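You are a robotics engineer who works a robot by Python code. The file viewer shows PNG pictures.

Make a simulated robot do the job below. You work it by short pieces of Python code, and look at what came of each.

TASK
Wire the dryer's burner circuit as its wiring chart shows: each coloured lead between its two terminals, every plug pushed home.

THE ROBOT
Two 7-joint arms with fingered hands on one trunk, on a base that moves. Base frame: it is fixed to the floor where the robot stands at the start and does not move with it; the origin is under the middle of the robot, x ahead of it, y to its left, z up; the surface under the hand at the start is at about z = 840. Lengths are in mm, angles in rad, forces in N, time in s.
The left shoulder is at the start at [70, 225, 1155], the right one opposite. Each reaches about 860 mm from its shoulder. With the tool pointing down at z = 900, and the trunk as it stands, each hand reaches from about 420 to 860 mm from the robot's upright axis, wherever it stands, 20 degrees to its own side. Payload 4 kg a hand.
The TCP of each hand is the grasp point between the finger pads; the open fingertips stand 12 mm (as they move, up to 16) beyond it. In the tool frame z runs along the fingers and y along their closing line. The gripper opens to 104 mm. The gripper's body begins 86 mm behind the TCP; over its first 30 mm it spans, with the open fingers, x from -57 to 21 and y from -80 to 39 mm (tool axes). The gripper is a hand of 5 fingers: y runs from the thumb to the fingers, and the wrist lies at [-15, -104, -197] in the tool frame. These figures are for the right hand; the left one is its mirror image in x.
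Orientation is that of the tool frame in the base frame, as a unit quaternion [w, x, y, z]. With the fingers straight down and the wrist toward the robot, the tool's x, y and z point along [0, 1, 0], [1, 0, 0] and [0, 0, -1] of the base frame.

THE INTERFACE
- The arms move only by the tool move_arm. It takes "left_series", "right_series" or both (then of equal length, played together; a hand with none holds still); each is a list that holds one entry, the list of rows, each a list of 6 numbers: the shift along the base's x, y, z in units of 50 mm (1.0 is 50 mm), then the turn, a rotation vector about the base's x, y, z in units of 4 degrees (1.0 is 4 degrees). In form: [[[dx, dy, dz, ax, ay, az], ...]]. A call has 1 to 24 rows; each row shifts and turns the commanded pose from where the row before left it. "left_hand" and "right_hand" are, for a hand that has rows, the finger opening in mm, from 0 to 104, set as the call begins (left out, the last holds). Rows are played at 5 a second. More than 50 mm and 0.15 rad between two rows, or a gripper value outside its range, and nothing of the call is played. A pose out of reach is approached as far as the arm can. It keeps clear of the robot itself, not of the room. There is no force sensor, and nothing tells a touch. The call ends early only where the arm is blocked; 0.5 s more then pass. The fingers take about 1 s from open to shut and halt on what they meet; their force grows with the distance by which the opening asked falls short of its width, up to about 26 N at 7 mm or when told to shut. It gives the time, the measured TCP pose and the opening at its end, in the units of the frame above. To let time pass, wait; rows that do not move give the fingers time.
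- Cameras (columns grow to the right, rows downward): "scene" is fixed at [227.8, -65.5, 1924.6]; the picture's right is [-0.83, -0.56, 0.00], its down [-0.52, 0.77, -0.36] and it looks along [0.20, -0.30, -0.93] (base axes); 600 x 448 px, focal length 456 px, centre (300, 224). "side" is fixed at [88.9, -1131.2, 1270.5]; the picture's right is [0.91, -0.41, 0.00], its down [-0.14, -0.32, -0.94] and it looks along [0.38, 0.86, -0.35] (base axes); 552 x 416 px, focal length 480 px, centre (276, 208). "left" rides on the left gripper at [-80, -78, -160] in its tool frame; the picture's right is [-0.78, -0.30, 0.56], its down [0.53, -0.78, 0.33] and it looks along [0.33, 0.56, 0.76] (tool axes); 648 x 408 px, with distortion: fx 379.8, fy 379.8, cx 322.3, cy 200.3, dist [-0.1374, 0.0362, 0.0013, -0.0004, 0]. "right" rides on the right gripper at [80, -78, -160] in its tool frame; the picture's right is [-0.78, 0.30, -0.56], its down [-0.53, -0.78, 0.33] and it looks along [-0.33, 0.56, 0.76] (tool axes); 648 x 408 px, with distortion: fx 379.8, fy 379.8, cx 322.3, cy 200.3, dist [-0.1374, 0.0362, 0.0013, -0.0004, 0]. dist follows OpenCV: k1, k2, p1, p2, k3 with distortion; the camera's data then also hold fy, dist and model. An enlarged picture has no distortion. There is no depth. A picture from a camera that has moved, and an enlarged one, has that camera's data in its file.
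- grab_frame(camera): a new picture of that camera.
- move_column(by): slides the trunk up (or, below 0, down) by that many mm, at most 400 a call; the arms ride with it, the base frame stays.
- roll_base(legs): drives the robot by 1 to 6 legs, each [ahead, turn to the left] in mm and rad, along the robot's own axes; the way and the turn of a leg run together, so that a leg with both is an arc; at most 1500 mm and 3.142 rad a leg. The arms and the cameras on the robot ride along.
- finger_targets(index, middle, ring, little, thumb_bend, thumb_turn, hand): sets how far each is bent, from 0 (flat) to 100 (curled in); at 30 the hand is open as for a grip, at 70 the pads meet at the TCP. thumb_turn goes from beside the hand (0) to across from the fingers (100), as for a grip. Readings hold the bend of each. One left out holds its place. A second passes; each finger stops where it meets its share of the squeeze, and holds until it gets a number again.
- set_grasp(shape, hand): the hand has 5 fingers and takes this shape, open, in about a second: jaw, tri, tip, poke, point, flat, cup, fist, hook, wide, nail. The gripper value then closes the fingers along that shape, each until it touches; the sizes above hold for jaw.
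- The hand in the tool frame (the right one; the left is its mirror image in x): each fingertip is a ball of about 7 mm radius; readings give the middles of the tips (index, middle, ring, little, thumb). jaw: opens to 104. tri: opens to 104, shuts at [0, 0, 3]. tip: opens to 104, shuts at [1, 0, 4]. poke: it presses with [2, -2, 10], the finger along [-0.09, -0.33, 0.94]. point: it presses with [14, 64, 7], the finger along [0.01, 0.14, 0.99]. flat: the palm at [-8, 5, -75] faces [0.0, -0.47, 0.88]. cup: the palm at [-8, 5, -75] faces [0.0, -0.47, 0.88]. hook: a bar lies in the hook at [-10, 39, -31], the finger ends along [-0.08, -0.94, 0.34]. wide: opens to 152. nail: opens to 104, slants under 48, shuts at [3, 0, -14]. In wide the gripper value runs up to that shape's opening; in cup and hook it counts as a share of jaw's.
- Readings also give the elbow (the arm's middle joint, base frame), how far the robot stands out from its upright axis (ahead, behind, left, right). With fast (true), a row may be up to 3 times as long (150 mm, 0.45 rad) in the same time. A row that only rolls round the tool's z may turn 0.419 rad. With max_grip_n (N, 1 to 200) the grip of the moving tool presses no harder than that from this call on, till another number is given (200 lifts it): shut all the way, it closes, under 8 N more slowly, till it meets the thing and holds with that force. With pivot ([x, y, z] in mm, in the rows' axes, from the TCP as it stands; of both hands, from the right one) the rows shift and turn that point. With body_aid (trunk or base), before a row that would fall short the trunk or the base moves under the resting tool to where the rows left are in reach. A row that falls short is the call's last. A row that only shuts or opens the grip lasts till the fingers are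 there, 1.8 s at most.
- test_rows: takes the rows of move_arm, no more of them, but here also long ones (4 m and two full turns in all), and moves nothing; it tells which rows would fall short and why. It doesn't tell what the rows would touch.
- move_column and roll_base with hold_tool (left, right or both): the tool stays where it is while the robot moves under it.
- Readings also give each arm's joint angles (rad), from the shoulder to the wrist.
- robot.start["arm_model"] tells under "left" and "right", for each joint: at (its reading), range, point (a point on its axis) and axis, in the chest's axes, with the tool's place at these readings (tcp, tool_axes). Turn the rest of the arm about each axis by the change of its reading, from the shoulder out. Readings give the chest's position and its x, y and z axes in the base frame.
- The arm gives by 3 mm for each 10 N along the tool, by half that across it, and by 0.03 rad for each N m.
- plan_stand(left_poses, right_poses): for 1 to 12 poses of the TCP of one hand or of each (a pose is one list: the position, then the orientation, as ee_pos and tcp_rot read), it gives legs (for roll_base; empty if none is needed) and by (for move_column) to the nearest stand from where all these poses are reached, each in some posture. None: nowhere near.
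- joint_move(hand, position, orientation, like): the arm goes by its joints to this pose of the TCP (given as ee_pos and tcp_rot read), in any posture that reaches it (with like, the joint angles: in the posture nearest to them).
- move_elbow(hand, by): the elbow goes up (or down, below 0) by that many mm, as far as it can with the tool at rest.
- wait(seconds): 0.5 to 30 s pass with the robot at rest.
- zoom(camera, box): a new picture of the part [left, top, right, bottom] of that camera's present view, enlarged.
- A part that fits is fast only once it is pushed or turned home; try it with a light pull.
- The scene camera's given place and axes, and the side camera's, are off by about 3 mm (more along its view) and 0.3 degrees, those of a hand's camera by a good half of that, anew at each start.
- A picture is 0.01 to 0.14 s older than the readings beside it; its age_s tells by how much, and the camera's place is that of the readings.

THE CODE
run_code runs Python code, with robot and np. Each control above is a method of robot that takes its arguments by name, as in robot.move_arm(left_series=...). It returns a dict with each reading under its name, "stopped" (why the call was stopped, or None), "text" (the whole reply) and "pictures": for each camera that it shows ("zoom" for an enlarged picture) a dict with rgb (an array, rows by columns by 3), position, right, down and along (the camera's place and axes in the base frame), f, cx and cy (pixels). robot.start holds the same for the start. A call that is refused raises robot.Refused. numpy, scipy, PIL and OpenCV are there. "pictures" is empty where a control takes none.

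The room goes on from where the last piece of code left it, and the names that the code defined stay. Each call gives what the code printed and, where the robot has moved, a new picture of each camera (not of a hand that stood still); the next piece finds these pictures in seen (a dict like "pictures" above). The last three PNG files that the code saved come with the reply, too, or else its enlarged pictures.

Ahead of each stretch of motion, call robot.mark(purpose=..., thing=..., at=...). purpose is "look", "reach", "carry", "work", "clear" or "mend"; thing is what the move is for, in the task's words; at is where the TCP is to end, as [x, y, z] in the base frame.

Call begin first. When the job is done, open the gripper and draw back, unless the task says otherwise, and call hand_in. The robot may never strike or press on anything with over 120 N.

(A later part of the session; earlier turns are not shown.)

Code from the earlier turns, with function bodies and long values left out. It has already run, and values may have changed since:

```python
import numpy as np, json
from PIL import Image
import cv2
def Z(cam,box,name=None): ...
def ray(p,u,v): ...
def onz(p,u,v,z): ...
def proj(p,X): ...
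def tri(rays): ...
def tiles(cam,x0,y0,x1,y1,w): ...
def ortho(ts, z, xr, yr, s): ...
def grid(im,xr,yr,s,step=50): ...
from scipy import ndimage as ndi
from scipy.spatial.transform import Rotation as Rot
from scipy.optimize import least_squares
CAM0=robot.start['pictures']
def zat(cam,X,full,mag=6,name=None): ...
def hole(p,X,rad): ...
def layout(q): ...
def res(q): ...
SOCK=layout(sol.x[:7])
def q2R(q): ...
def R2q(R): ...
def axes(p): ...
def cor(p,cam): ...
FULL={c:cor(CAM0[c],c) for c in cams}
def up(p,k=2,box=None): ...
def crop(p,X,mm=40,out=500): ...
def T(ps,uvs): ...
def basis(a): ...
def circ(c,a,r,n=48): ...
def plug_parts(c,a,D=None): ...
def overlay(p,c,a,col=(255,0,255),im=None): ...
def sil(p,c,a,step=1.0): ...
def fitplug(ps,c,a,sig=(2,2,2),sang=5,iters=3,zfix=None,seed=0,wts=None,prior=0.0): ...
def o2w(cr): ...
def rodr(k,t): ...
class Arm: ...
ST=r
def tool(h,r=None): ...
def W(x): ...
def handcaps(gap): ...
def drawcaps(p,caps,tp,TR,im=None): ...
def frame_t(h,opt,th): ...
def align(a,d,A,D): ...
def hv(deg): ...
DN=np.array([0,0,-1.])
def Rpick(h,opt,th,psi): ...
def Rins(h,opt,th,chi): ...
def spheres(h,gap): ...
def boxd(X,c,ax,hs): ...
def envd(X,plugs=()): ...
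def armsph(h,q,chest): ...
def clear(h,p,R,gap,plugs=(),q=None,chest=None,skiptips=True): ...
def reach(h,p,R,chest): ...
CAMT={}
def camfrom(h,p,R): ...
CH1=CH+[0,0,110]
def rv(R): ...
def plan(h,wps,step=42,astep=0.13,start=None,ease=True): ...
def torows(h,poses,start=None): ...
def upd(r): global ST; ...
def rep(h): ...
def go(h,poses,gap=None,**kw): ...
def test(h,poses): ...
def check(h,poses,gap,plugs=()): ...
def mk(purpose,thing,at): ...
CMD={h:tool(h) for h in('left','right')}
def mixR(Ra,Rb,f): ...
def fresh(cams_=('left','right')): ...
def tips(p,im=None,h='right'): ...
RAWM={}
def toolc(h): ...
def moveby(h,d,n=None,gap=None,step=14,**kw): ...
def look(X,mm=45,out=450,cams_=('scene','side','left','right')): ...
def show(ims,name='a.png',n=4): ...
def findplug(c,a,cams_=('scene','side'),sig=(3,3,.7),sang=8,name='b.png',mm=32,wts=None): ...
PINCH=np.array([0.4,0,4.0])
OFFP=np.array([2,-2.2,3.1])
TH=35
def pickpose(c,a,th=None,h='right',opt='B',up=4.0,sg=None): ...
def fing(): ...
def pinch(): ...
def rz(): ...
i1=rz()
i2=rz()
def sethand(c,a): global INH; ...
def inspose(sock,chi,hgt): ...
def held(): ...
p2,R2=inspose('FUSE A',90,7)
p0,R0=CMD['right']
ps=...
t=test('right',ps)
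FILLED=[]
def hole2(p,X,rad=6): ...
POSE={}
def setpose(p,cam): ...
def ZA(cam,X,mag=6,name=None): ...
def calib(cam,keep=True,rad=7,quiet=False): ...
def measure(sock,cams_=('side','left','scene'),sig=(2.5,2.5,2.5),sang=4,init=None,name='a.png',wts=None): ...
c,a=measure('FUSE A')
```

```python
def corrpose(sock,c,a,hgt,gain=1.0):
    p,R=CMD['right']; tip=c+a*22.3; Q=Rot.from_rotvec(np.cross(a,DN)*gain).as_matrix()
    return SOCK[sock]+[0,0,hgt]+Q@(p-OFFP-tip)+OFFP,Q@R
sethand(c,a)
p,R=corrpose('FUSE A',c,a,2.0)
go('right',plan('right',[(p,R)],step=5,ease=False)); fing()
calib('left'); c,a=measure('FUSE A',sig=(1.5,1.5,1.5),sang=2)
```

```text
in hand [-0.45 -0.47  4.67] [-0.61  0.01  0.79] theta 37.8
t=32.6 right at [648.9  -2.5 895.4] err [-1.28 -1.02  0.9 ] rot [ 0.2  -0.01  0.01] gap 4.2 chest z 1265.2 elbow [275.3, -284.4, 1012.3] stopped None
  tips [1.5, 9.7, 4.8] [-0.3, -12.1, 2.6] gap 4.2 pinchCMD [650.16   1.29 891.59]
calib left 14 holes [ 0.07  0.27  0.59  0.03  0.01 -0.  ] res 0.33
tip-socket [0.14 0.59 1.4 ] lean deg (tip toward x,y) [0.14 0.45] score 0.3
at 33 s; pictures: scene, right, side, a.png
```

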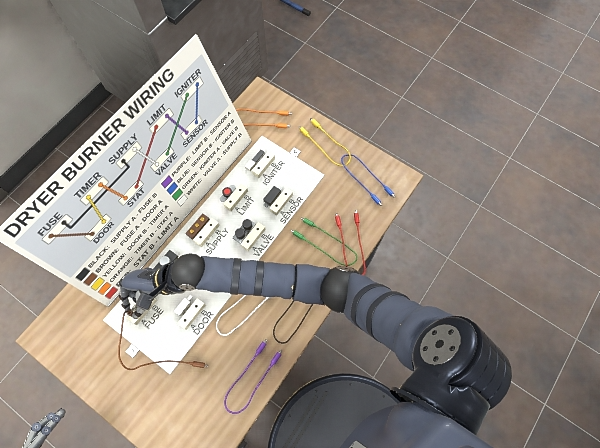

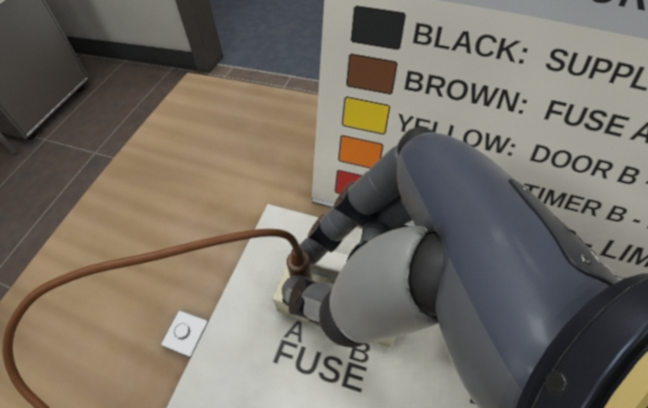

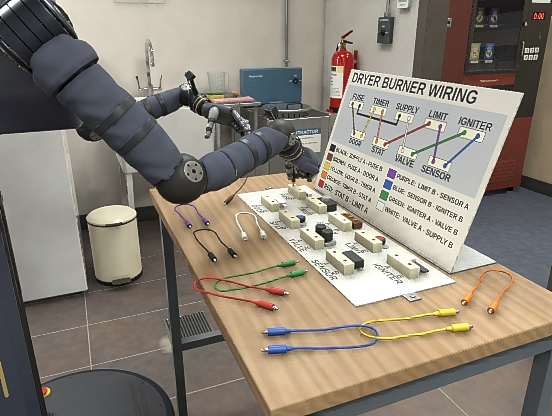

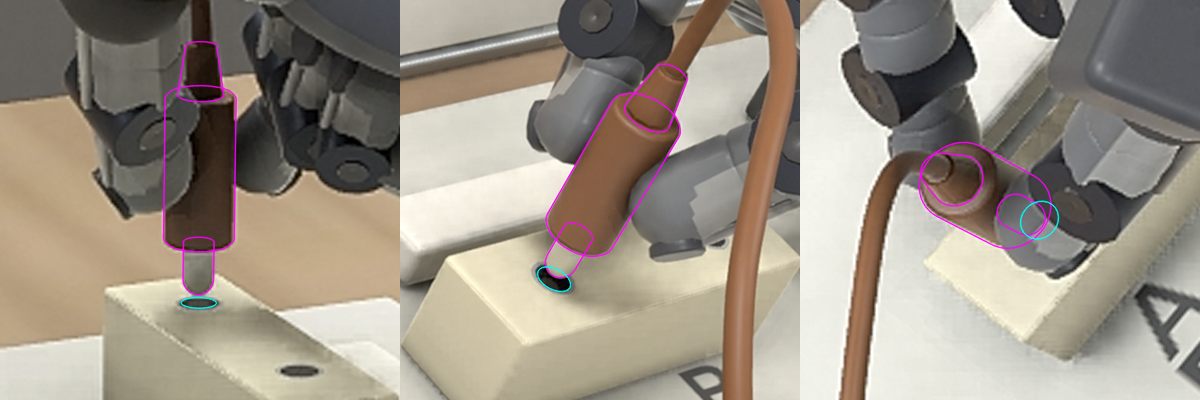

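```python
mk('work','brown lead',CMD['right'][0]+[0,0,-11])
moveby('right',[-0.1,-0.4,-11.0],4); fing()
calib('left'); c,a=measure('FUSE A',sig=(1,1,3),sang=2,init=(SOCK['FUSE A']+[0,0,14.5],DN))
```

```text
t=33.9 right at [648.9  -3.1 885. ] err [-1.18 -1.22  1.5 ] rot [ 0.17 -0.19  0.03] gap 3.5 chest z 1265.2 elbow [274.8, -283.6, 1008.9] stopped None
  tips [0.3, 8.7, 5.2] [0.4, -11.0, 3.1] gap 3.5 pinchCMD [650.06   0.89 880.59]
calib left 11 holes [-0.49 -0.45 -0.07 -0.   -0.03  0.  ] res 0.06
tip-socket [ 0.1  -0.15 -3.16] lean deg (tip toward x,y) [ 0.95 -8.6 ] score 0.23
at 35 s; pictures: scene, right, side, a.png
```

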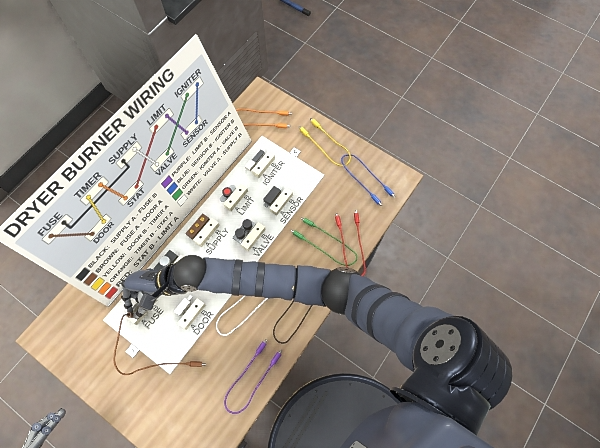

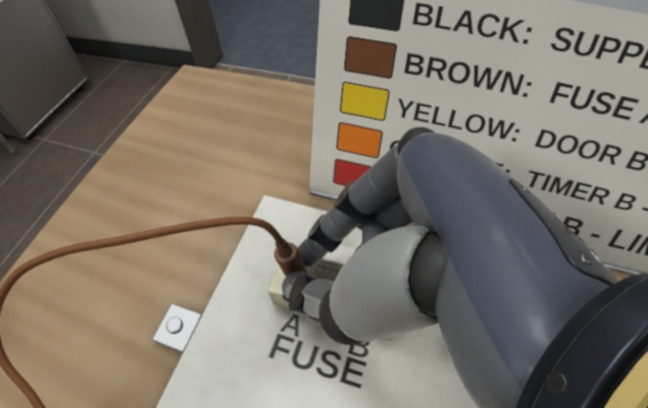

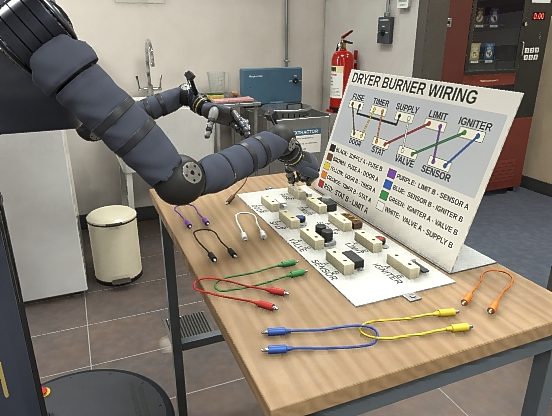

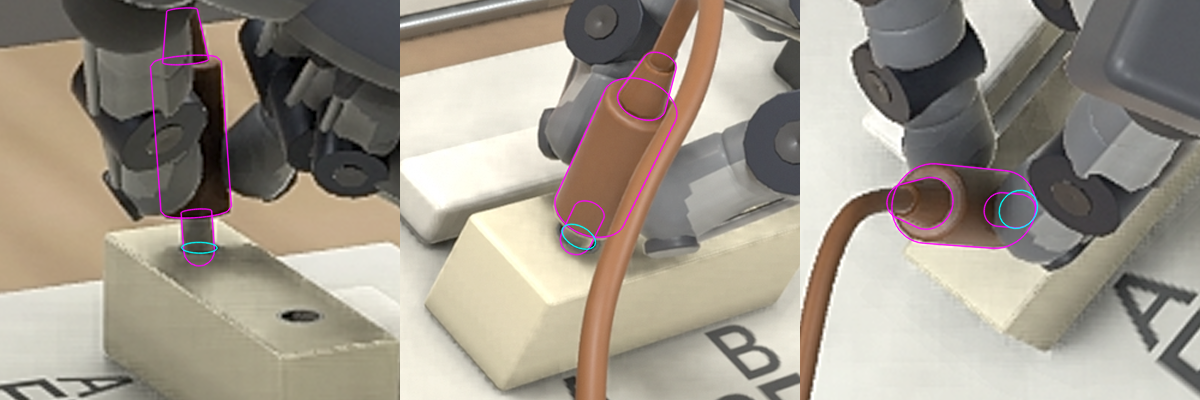

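```python
moveby('right',[0.3,-2.6,0.8],2,gap=0,max_grip_n=24); 
moveby('right',[0,0,0],1); fing()
c,a=measure('FUSE A',sig=(1,1.5,1.5),sang=4,init=(SOCK['FUSE A']+[0,0,19.3],DN))
```

```text
t=35.4 right at [649.9  -4.6 884.3] err [-0.48 -0.12 -0.  ] rot [0.17 0.11 0.14] gap 1.5 chest z 1265.2 elbow [270.4, -284.8, 1012.1] stopped None
t=36.4 right at [650.1  -4.7 884.8] err [-0.28 -0.22  0.5 ] rot [ 0.2  -0.22  0.11] gap 0.1 chest z 1265.2 elbow [270.4, -284.8, 1012.1] stopped None
  tips [2.0, 3.3, 4.3] [-3.0, -4.9, 3.4] gap 0.1 pinchCMD [650.36  -1.71 881.39]
tip-socket [ 0.51 -1.06  1.65] lean deg (tip toward x,y) [ 2.36 12.71] score 0.11
at 39 s; pictures: scene, right, side, a.png
```

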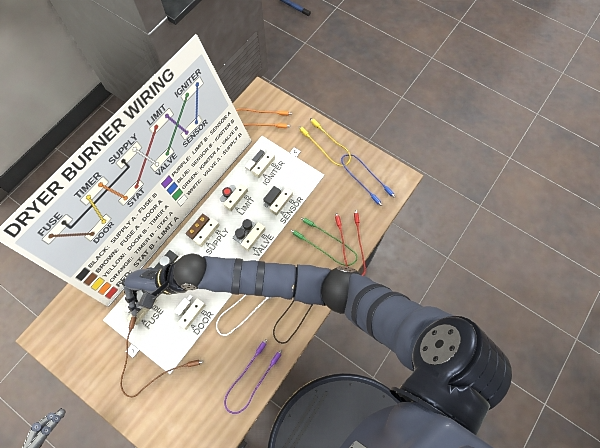

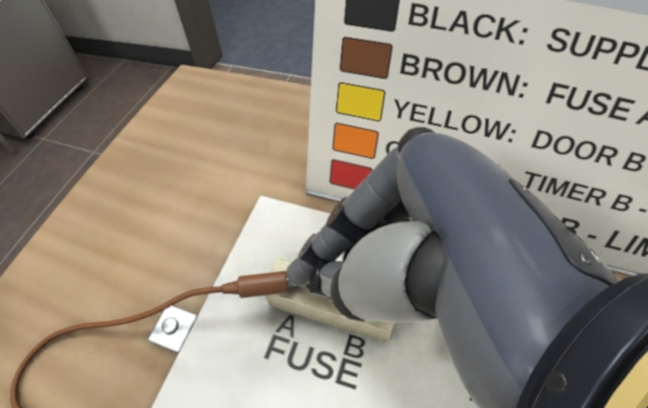

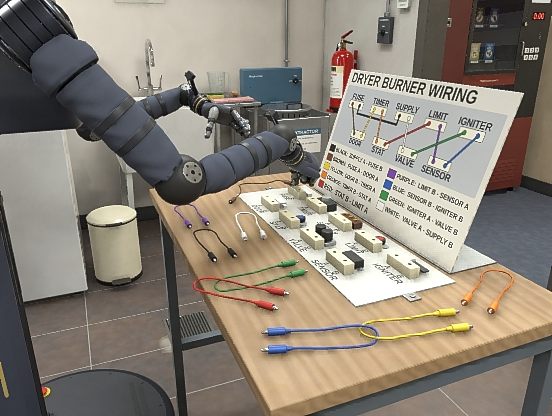

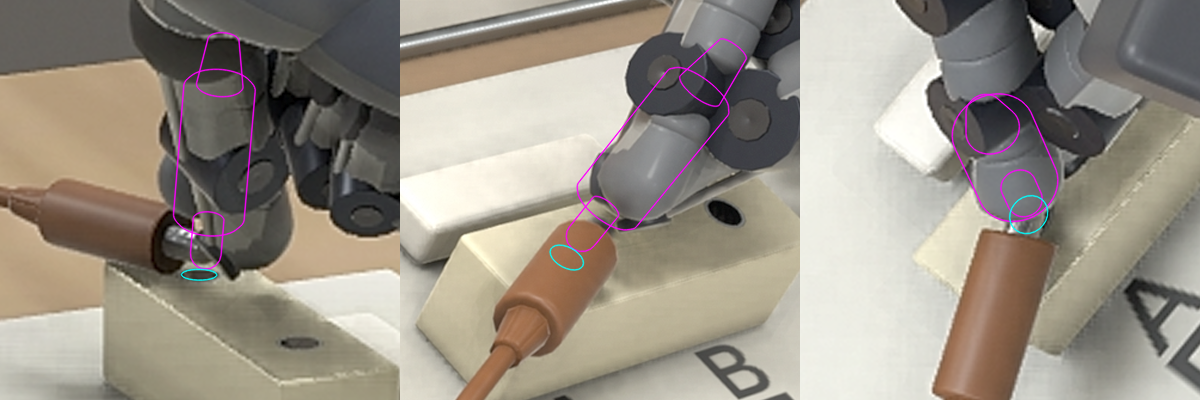

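```python
X=SOCK['FUSE A']+[-5,12,10]
vs=look(X,40,450,('side','left','scene','right'))
show([(255*(p['rgb']/255.)**0.8).astype(np.uint8) for p in vs],'a.png')
def topview(xr,yr,s=1.6,z=842.75,name='b.png'):
    cs=np.array([[x,y,z] for x in xr for y in yr],float); uv=proj(FULL['scene'],cs)
    lo=np.clip(uv.min(0),0,[600,448]);hi=np.clip(uv.max(0),0,[600,448])
    ts=[cor(p,'scene') for p in tiles('scene',lo[0],lo[1],hi[0],hi[1],140)]
    Image.fromarray(grid(ortho(ts,z,xr,yr,s),xr,yr,s)).save(name)
topview((350,750),(-150,220),1.6)
```

```text
at 46 s; pictures: a.png, b.png
```

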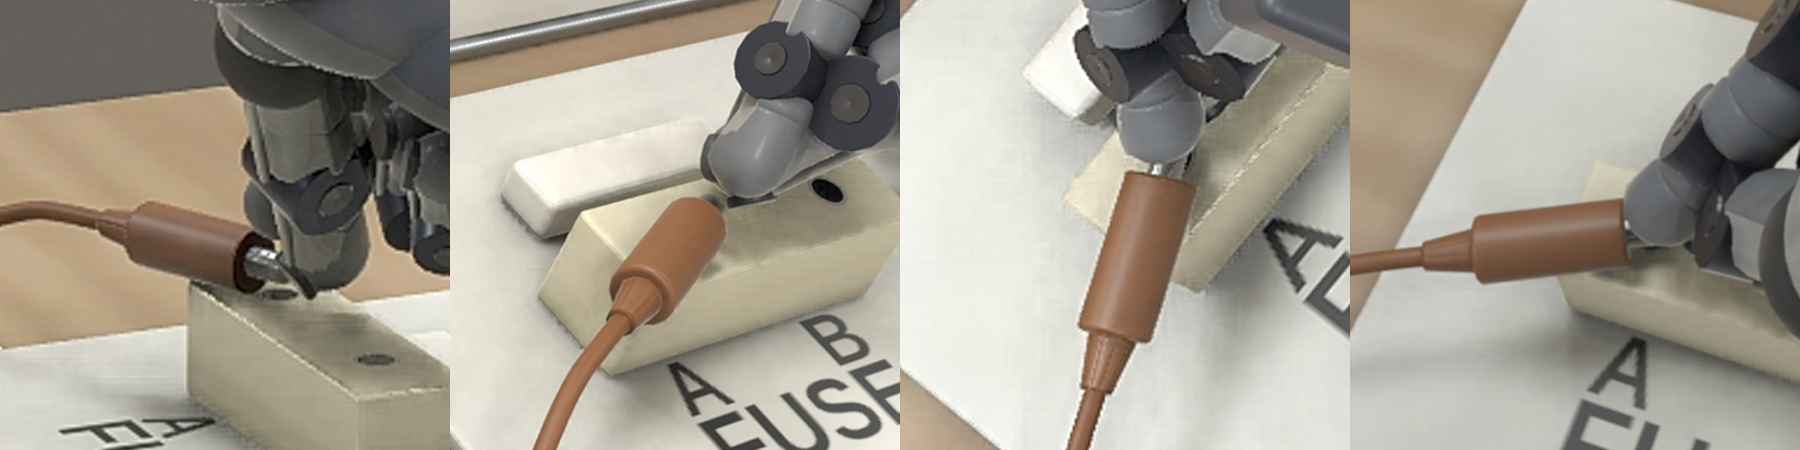

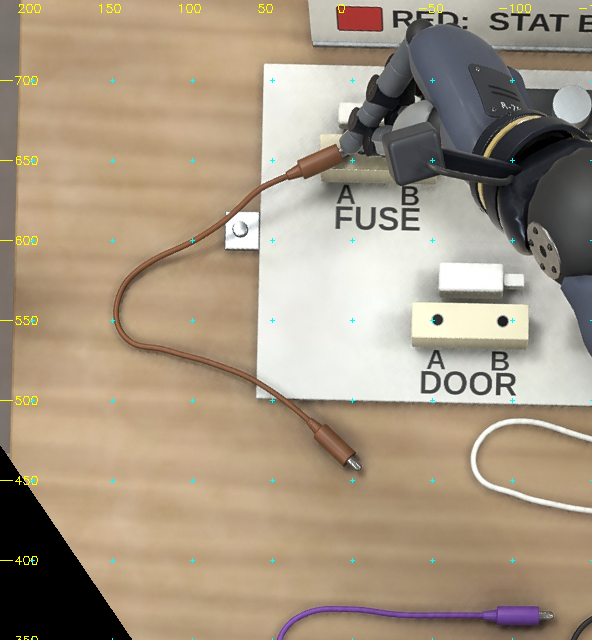

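```python
def yawR(d): return Rot.from_euler('z',d,degrees=True).as_matrix()
p0,R0=CMD['right']; P0=p0+R0@PINCH
def at_pinch(P,R): return np.array(P,float)-R@PINCH,R
R3=yawR(32)@R0
wps=[at_pinch(P0+[-8,14,6],yawR(5)@R0),at_pinch(P0+[-50,62,2],yawR(24)@R0),at_pinch(P0+[-72,80,-20],R3)]
ps=plan('right',wps,step=16,astep=0.09)
print(check('right',ps,14)); t=test('right',ps); print(t[:200])
if t.startswith('every'):
    mk('mend','brown lead',ps[-1][0]); go('right',ps); fing()
    vs=look(pinch(),55,450,('side','left','scene')); show([p['rgb'] for p in vs])
```

```text
(10, 0.55, {'table': (23.6, 14, 9), 'chart': (46.4, 8, 0), 'blocks': (8.3, 13, 7)})
every row is in reach
right fingertips at the last pose, as now bent (base frame): [[575.0, 77.0, 864.0], [596.0, 43.0, 897.0], [602.0, 26.0, 892.0], [608.0, 15.0, 891.0], [583.0, 71.0, 858.0]]
t=50.8 right at [580.   75.5 865.1] err [ 0.16 -0.45  0.8 ] rot [-0.04 -0.16 -0.11] gap 0.1 chest z 1264.0 elbow [297.2, -253.4, 1026.2] stopped None
  tips [2.8, -3.2, 1.4] [-7.7, 1.1, 1.5] gap 0.1 pinchCMD [578.36  78.29 861.39]
at 53 s; pictures: scene, right, side, a.png
```

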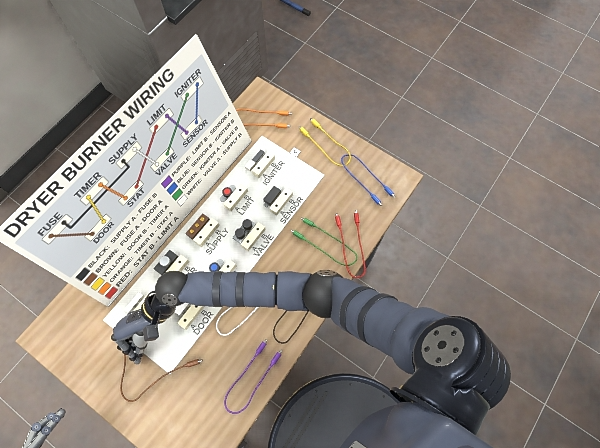

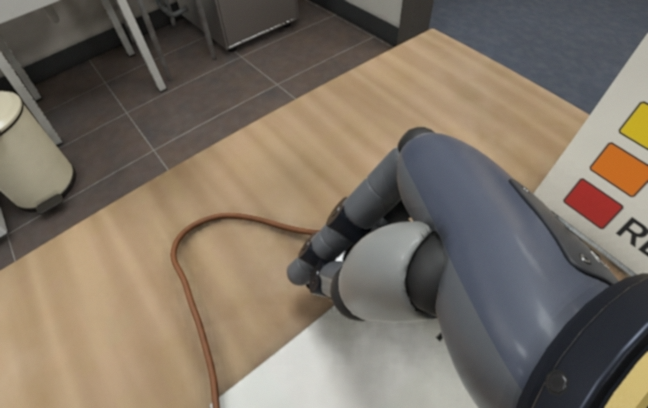

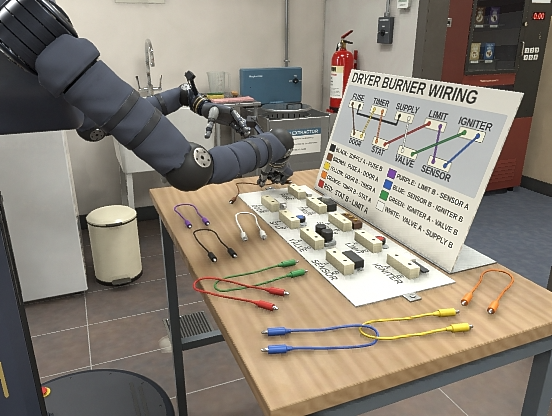

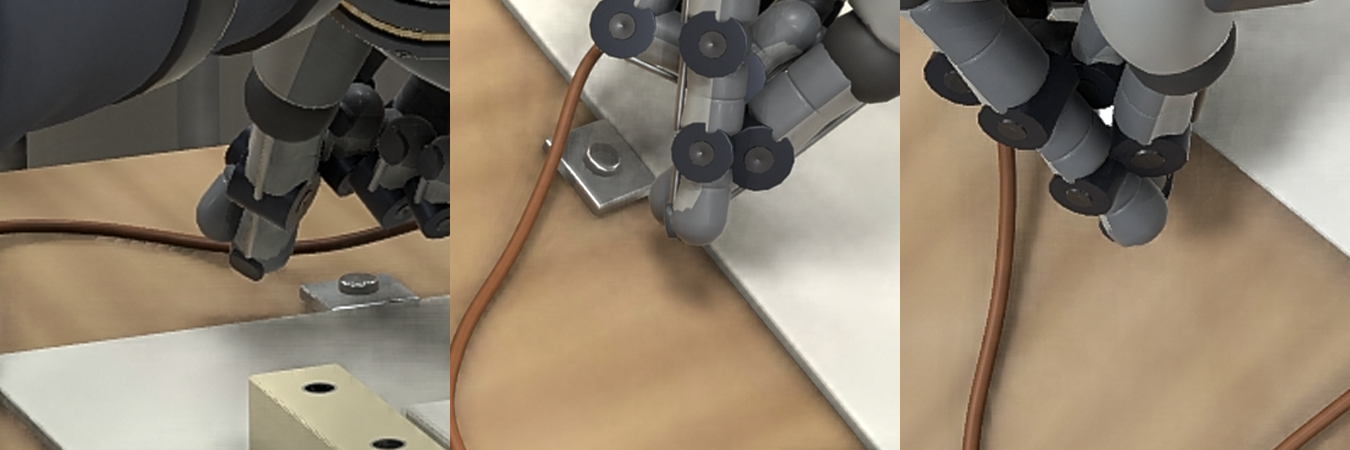

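```python
X=SOCK['FUSE A']+[-5,15,0]
vs=look(X,45,450,('side','left','scene','right'))
show([(255*(p['rgb']/255.)**0.8).astype(np.uint8) for p in vs],'a.png')
```

```text
at 57 s; pictures: a.png
```

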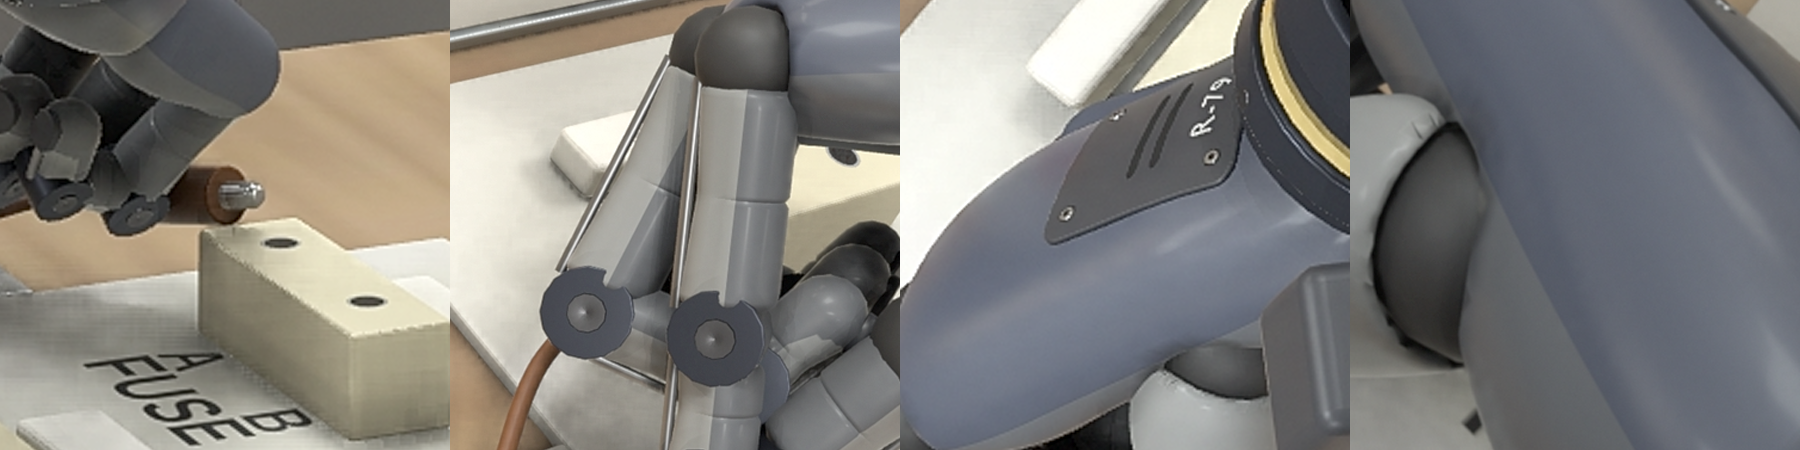

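```python
TH=38
p0,R0=CMD['right']; P0=p0+R0@PINCH
R4=Rpick('right','B',TH,-62)
wps=[at_pinch(P0+[0,0,45],mixR(R0,R4,0.2)),at_pinch(np.array([612,72,915.]),mixR(R0,R4,0.7)),at_pinch(np.array([628,50,900.]),R4)]
ps=plan('right',wps,step=25,astep=0.13)
print(check('right',ps,24)); t=test('right',ps); print(t[:300])
if t.startswith('every'):
    mk('mend','brown lead',ps[-1][0]); go('right',ps,gap=24,max_grip_n=8); fing()
    X=SOCK['FUSE A']+[-5,20,6]
    vs=look(X,40,450); show([(255*(p['rgb']/255.)**0.8).astype(np.uint8) for p in vs],'a.png')
```

```text
(15, 0.23, {'table': (35.4, 13, 0), 'chart': (87.8, 14, 0), 'blocks': (17.9, 13, 0)})
every row is in reach
right fingertips at the last pose, as now bent (base frame): [[623.0, 51.0, 899.0], [608.0, 79.0, 939.0], [607.0, 73.0, 956.0], [606.0, 72.0, 969.0], [629.0, 47.0, 908.0]]
t=63.1 right at [626.7  51.3 901.3] err [ 0.06 -1.27 -1.48] rot [-0.02 -0.1   0.18] gap 24.3 chest z 1266.3 elbow [350.9, -151.4, 1109.5] stopped None
  tips [-0.1, 18.9, 3.9] [-0.4, -20.2, 3.0] gap 24.3 pinchCMD [628.  50. 900.]
at 63 s; pictures: scene, right, side, a.png
```

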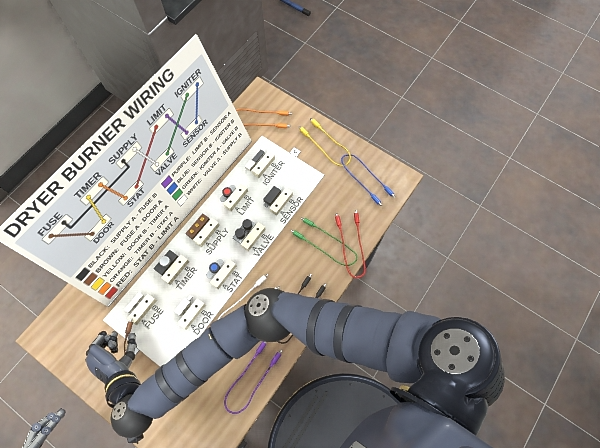

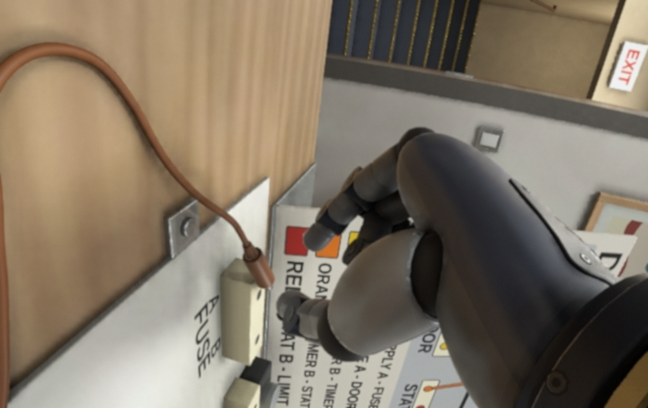

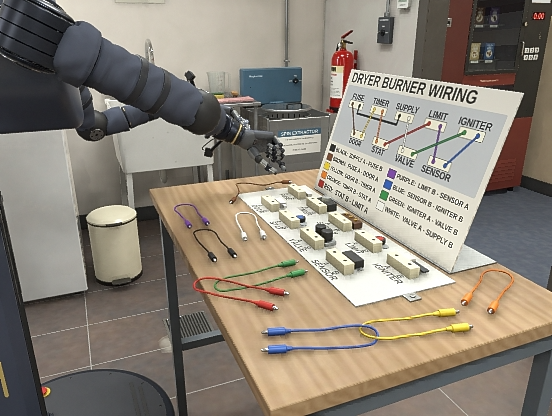

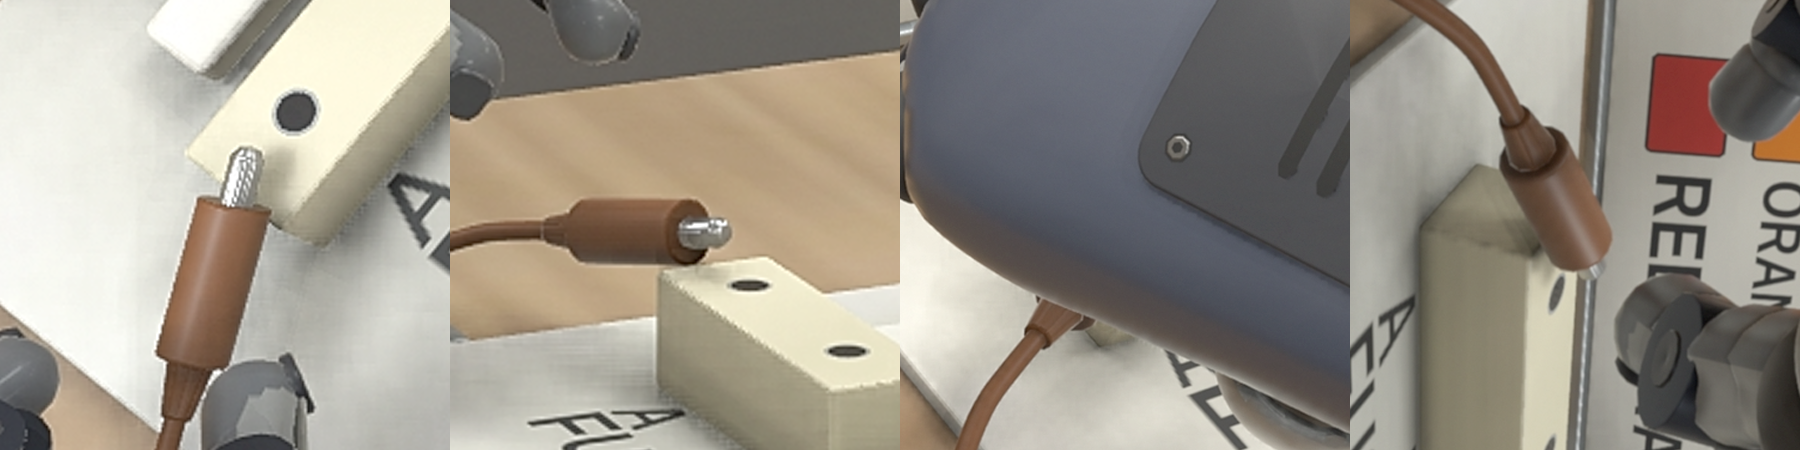

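```python
c,a=findplug(np.array([641,31,869.]),hv(-66),sig=(3,3,2),sang=6,name=None)
MR=np.array([[-0.78,0.30,-0.56],[-0.53,-0.78,0.33],[-0.33,0.56,0.76]]).T; U,_,V=np.linalg.svd(MR); MR=U@V
print(np.degrees(rv(RAWM['right'][1]@MR.T)),np.degrees(rv(CAMT['right'][1]@MR.T)))
MO=np.array([80,-78,-160.]); MR=RAWM['right'][1].copy()
def rcam(Xt,mm=30,out=500):
    """right camera's enlarged picture, in the tool frame"""
    f=dict(CAM0['right']); f.update(position=MO.copy(),right=MR[:,0],down=MR[:,1],along=MR[:,2])
    d=(np.array(Xt)-MO)@MR[:,2]; p=dict(zat('right',np.array(Xt,float),f,float(np.clip(408*d/380/(2.1*mm),1.05,6))))
    p.update(position=MO.copy(),right=MR[:,0],down=MR[:,1],along=MR[:,2]); return crop(p,Xt,mm,out)
def gam(im,g=0.65): return (255*(im/255.)**g).astype(np.uint8)
def ttips(p,im=None,r=6.7):
    f=ST['right_fingertips']; return drawcaps(p,[(f[0],f[0],r),(f[4],f[4],r)],np.zeros(3),np.eye(3),gam(p['rgb']) if im is None else im)
f=ST['right_fingertips']
pi_,pt_=rcam(f[0],13),rcam(f[4],13)
show([ttips(pi_),ttips(pt_)])
```

```text
plug [639.33  31.55 865.9 ] az -68.9 el 11.6 score 0.41
[ 0.03 -0.16  0.09] [-0.04 -0.26  0.03]
at 63 s; pictures: a.png
```

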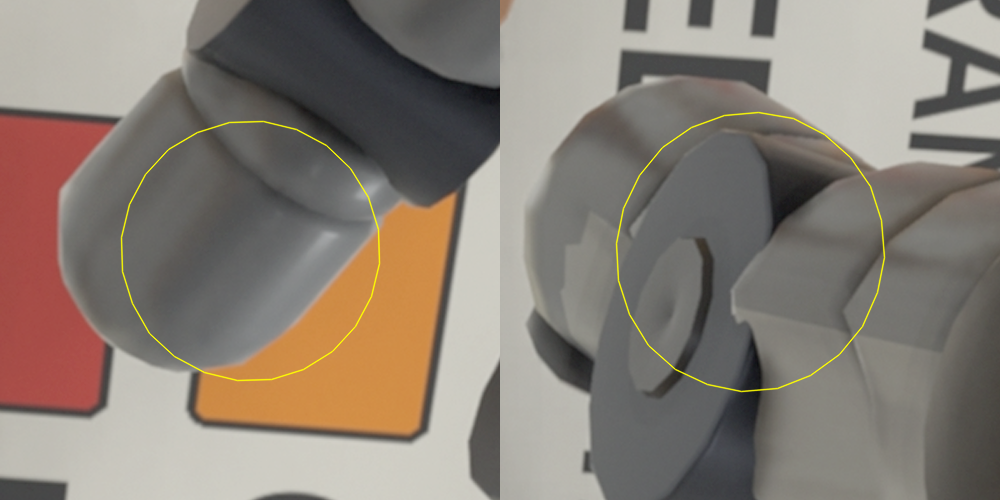

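```python
MO=np.array([80,-78,-160.])+3.3*MR[:,0]+0.95*MR[:,1]
def totool(c,a):
    p,R=CMD['right']; return R.T@(c+OFFP-p),R.T@a
def fit_tool(ct,at,sig=(2,2,2),sang=2,name='b.png',prior=1.0,mm=30):
    p=rcam(ct,mm,450); c2,a2,s_=fitplug([p],ct,at,sig,sang,prior=prior)
    if name: show([ttips(p,overlay(p,c2,a2,im=gam(p['rgb'])))],name)
    return c2,a2,s_
def grip_state(ct,at):
    f=np.array(ST['right_fingertips']); m=(f[0]+f[4])/2; y=(f[0]-f[4]); sep=np.linalg.norm(y); y/=sep
    d=np.cross(y,at); d/=np.linalg.norm(d); d*=np.sign(d@np.cross([0,1,0],at)); d*=np.sign(d[2]); t=np.cross(at,d)
    return dict(s=round(float((m-ct)@at),1),h=round(float((ct-m)@d),1),lat=round(float((ct-m)@y),1),sep=round(float(sep),1),th=round(float(np.degrees(np.arctan2(-at[0],at[2]))),1),skew=round(float(np.degrees(np.arcsin(at[1]))),1))
ct,at=totool(c,a); print(ct,at)
ct2,at2,s_=fit_tool(ct,at); print(ct2,at2,s_, 'world offset',CMD['right'][1]@(ct2-ct))
```

```text
[ 9.75  2.07 42.39] [-0.76 -0.12  0.64]
[ 9.57  3.53 42.14] [-0.76 -0.13  0.64] 0.3718414019139293 world offset [1.26 0.76 0.3 ]
at 63 s; pictures: b.png
```

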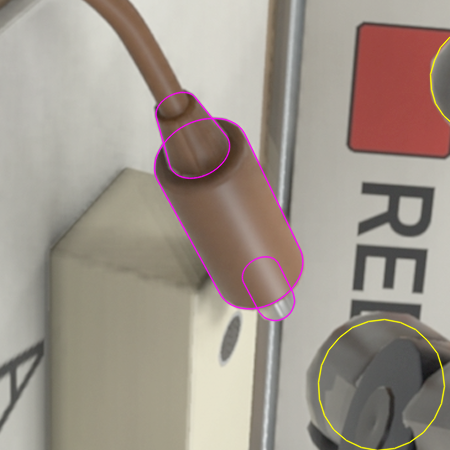

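```python
MID=np.array([0.5,-1.0,3.7])
def grasp_from_tool(ct,at,th,sg,h=0.0):
    p,R=CMD['right']; cw=p+R@ct; aw=R@at
    dw=DN-aw*(DN@aw); dw/=np.linalg.norm(dw)
    R2=align(*frame_t('right','B',th),aw,dw); return cw+aw*sg-dw*h-R2@MID,R2
TH=43; SG=-5.5
p1,R1=grasp_from_tool(ct2,at2,TH,SG)
ps=plan('right',[(p1+[-1,3,14],R1),(p1,R1,7)],step=14,astep=0.06,ease=False)
print(check('right',ps,24)); t=test('right',ps); print(t[:100])
if t.startswith('every'):
    mk('reach','brown lead',p1); go('right',ps); fing()
    a0,d0=frame_t('right','B',TH); ct,at,s_=fit_tool(MID-a0*SG,a0,(1.5,1.5,1.5),3); print(grip_state(ct,at),s_)
```

```text
(6, 0.02, {'table': (22.7, 1, 5), 'chart': (61.0, 1, 5), 'blocks': (30.6, 4, 5)})
right hand would fall short: row 4, 5, 6 (row 4: the arm would meet the robot's body; short by 6.0 m
at 63 s; pictures: scene, side
```

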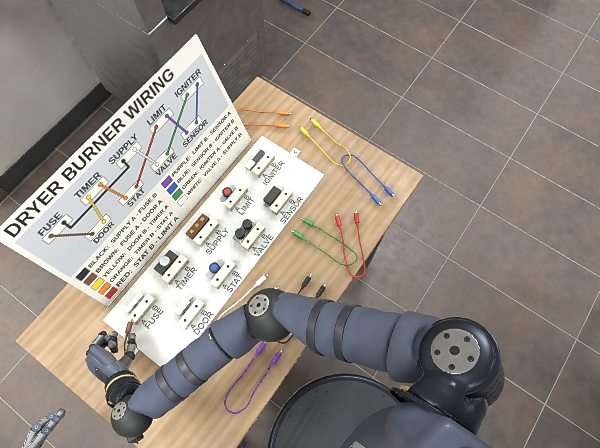

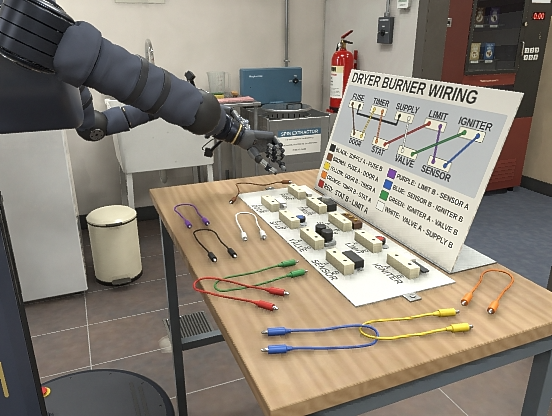

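```python
def grasp_from_tool(ct,at,th,sg,h=0.0,yaw=0):
    p,R=CMD['right']; cw=p+R@ct; aw=R@at
    dw=DN-aw*(DN@aw); dw/=np.linalg.norm(dw)
    R2=rodr(-dw,np.radians(yaw))@align(*frame_t('right','B',th),aw,dw); return cw+aw*sg-dw*h-R2@MID,R2
for th,yw in[(43,4),(43,7),(45,4),(45,7),(47,4),(47,7)]:
    p1,R1=grasp_from_tool(ct2,at2,th,SG,yaw=yw)
    ps=plan('right',[(p1+[-1,3,14],R1),(p1,R1,7)],step=14,astep=0.06,ease=False)
    print(th,yw,test('right',ps)[:170].replace('\n',' '))
```

```text
43 4 every row is in reach right fingertips at the last pose, as now bent (base frame): [[658.0, 42.0, 868.0], [622.0, 69.0, 902.0], [620.0, 66.0, 920.0], [619.0, 66.0, 933.0]
43 7 every row is in reach right fingertips at the last pose, as now bent (base frame): [[658.0, 43.0, 868.0], [621.0, 69.0, 902.0], [619.0, 65.0, 920.0], [618.0, 65.0, 934.0]
45 4 every row is in reach right fingertips at the last pose, as now bent (base frame): [[659.0, 42.0, 868.0], [623.0, 68.0, 903.0], [621.0, 65.0, 922.0], [620.0, 64.0, 935.0]
45 7 every row is in reach right fingertips at the last pose, as now bent (base frame): [[658.0, 43.0, 868.0], [622.0, 68.0, 903.0], [620.0, 64.0, 922.0], [619.0, 63.0, 935.0]
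47 4 every row is in reach right fingertips at the last pose, as now bent (base frame): [[658.0, 42.0, 868.0], [624.0, 67.0, 904.0], [621.0, 63.0, 923.0], [621.0, 62.0, 936.0]
47 7 every row is in reach right fingertips at the last pose, as now bent (base frame): [[658.0, 43.0, 868.0], [622.0, 67.0, 904.0], [621.0, 62.0, 923.0], [620.0, 61.0, 936.0]
at 63 s; pictures: scene, side
```

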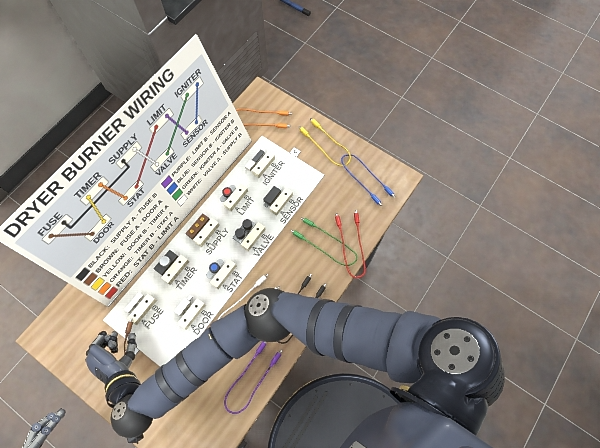

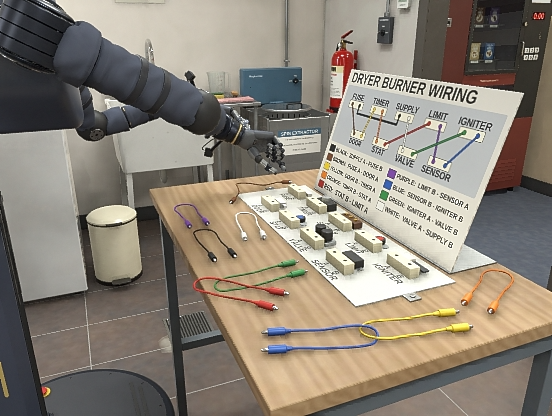

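```python
p1,R1=grasp_from_tool(ct2,at2,43,SG,yaw=5)
ps=plan('right',[(p1+[-1,3,14],R1),(p1,R1,7)],step=14,astep=0.06,ease=False)
cw=CMD['right'][0]+CMD['right'][1]@ct2; aw=CMD['right'][1]@at2
mk('reach','brown lead',p1); go('right',ps); fing()
ct,at,s_=fit_tool(R1.T@(cw-p1),R1.T@aw,(1.5,1.5,1.5),3); print(grip_state(ct,at),s_)
```

```text
t=64.6 right at [639.9  37.9 870.1] err [-0.51 -0.33 -0.38] rot [ 0.11  0.02 -0.  ] gap 24.3 chest z 1266.3 elbow [333.0, -109.0, 1103.3] stopped None
  tips [-0.1, 18.9, 3.9] [-0.4, -20.2, 3.0] gap 24.3 pinchCMD [641.75  35.3  868.07]
{'s': -6.1, 'h': -0.1, 'lat': -1.6, 'sep': 39.1, 'th': 43.3, 'skew': -3.1} 0.3156739366558608
at 65 s; pictures: scene, right, side, b.png
```

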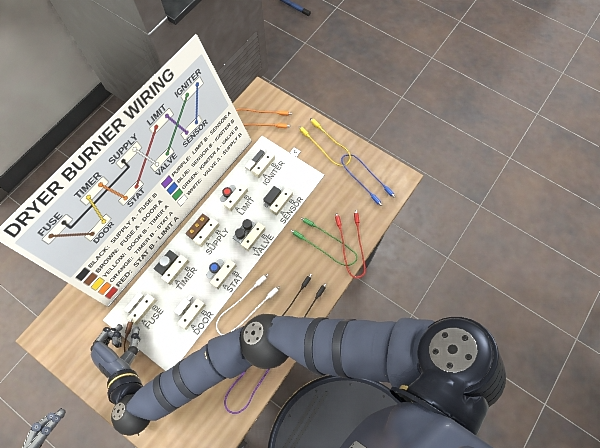

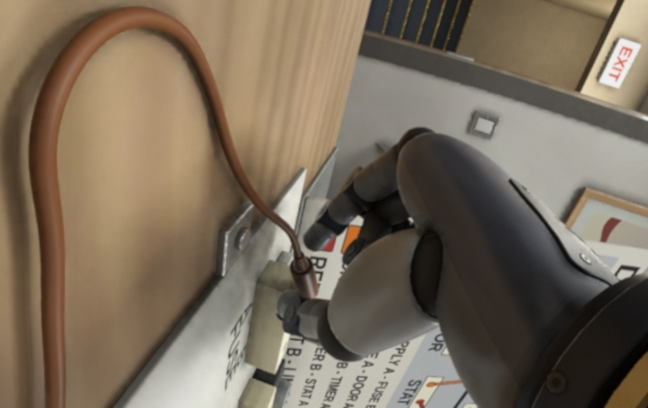

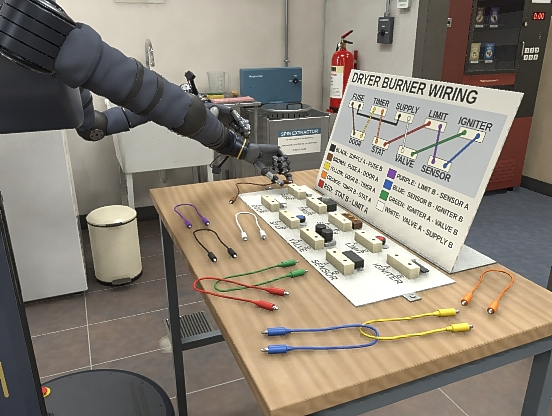

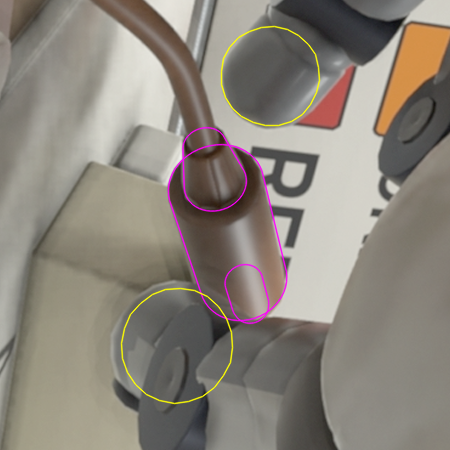

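```python
R=CMD['right'][1]
moveby('right',-R[:,1]*1.0+[0,0,-0.4],1,gap=0,max_grip_n=5); moveby('right',[0,0,0],2); fing()
a0,d0=frame_t('right','B',43); ct,at,s_=fit_tool(MID+a0*6,a0,(1.5,1.5,1.5),3,'a.png',mm=22); print(grip_state(ct,at),s_)
mk('carry','brown lead',SOCK['FUSE A']+[0,0,30])
moveby('right',[0,0,16],3,gap=0,max_grip_n=12); fing()
ct,at,s_=fit_tool(ct,at,(1.5,1.5,1.5),3,'b.png',mm=22); print(grip_state(ct,at),s_)
```

```text
t=65.3 right at [640.8  37.  868.6] err [ 1.29 -0.8  -1.5 ] rot [ 0.21  0.07 -0.12] gap 8.9 chest z 1266.3 elbow [332.9, -108.4, 1100.0] stopped None
t=66.5 right at [640.8  37.2 868.5] err [ 1.29 -0.6  -1.6 ] rot [ 0.11  0.02 -0.  ] gap 10.1 chest z 1266.3 elbow [332.9, -108.4, 1100.0] stopped None
  tips [1.4, 11.1, 4.0] [-0.4, -12.2, 2.8] gap 10.1 pinchCMD [640.84  34.87 867.69]
{'s': -5.5, 'h': -1.1, 'lat': 1.3, 'sep': 23.4, 'th': 44.1, 'skew': -1.5} 0.222998227034358
t=67.5 right at [638.8  37.6 886.3] err [-0.71 -0.2   0.2 ] rot [ 0.11  0.02 -0.  ] gap 7.0 chest z 1266.3 elbow [338.4, -116.4, 1105.6] stopped None
  tips [2.1, 9.8, 3.6] [0.4, -10.7, 3.1] gap 7.0 pinchCMD [640.84  34.87 883.69]
{'s': -5.7, 'h': -1.2, 'lat': 1.1, 'sep': 20.6, 'th': 45.5, 'skew': -1.4} 0.2390455594685842
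at 68 s; pictures: scene, right, side, a.png, b.png
```

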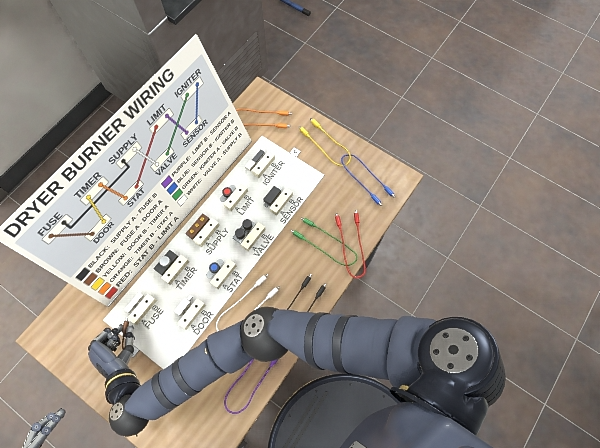

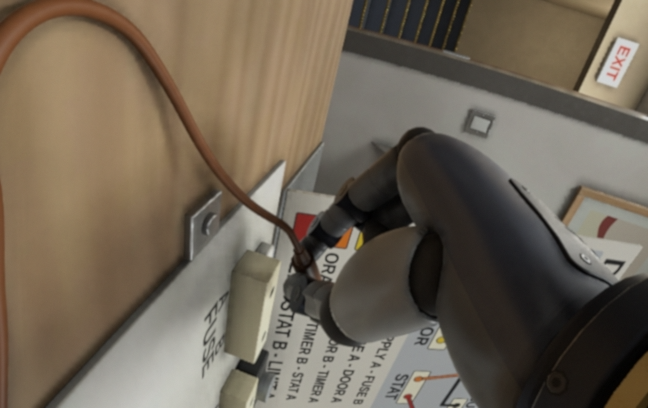

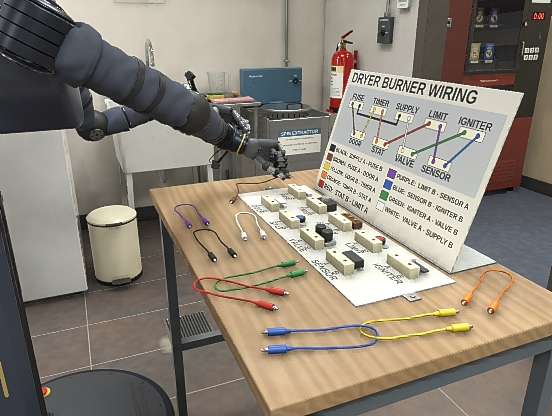

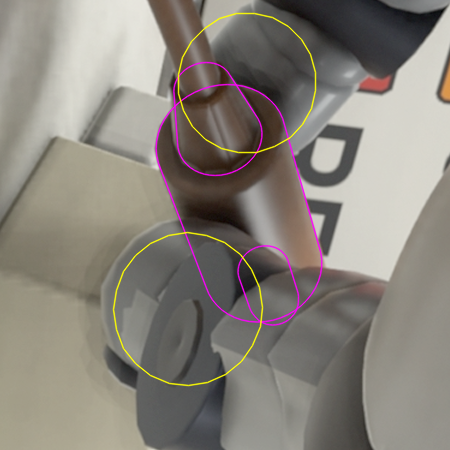

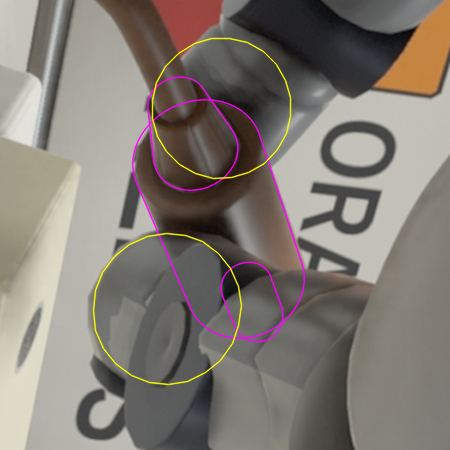

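```python
def ray_fix(ct,at):
    """slide the fit along the camera's ray till the plug is midway between the tips"""
    f=np.array(ST['right_fingertips']); m=(f[0]+f[4])/2; y=f[0]-f[4]; y=y-at*(y@at); y/=np.linalg.norm(y)
    w=ct-MO; w/=np.linalg.norm(w); return ct-w*((ct-m)@y)/(w@y)*0.6
ct=ray_fix(ct,at); print(grip_state(ct,at)); INH=(ct,at); TH=45
p2,R2=inspose('FUSE A',85,6); p0,R0=CMD['right']
ps=plan('right',[at_pinch((pinch()+SOCK['FUSE A']+[0,0,35])/2+[0,0,22],mixR(R0,R2,0.45)),(p2+[0,3,10],mixR(R0,R2,0.95)),(p2,R2,8)],step=30,astep=0.13)
print(check('right',ps,14)); t=test('right',ps); print(t[:100])
if t.startswith('every'):
    mk('carry','brown lead',p2); go('right',ps); fing()
    calib('left'); c,a=measure('FUSE A')
```

```text
{'s': -4.0, 'h': -1.8, 'lat': 0.3, 'sep': 20.6, 'th': 45.5, 'skew': -1.4}
(17, 0.17, {'table': (40.3, 1, 0), 'chart': (51.6, 8, 16), 'blocks': (23.3, 13, 16)})
every row is in reach
right fingertips at the last pose, as now bent (base frame): [[659.0, 2.0, 898
t=71.5 right at [648.9   0.1 900.4] err [-0.34  0.56  0.44] rot [ 0.19  0.08 -0.13] gap 6.9 chest z 1265.0 elbow [282.2, -333.3, 1036.8] stopped None
  tips [1.5, 10.2, 4.1] [1.2, -10.0, 3.1] gap 6.9 pinchCMD [649.58   2.66 897.44]
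calib left 10 holes [0.37 0.38 0.14 0.01 0.02 0.01] res 0.07
tip-socket [-0.76 -0.83  6.52] lean deg (tip toward x,y) [-2.83  0.5 ] score 0.23
at 72 s; pictures: scene, right, side, a.png
```

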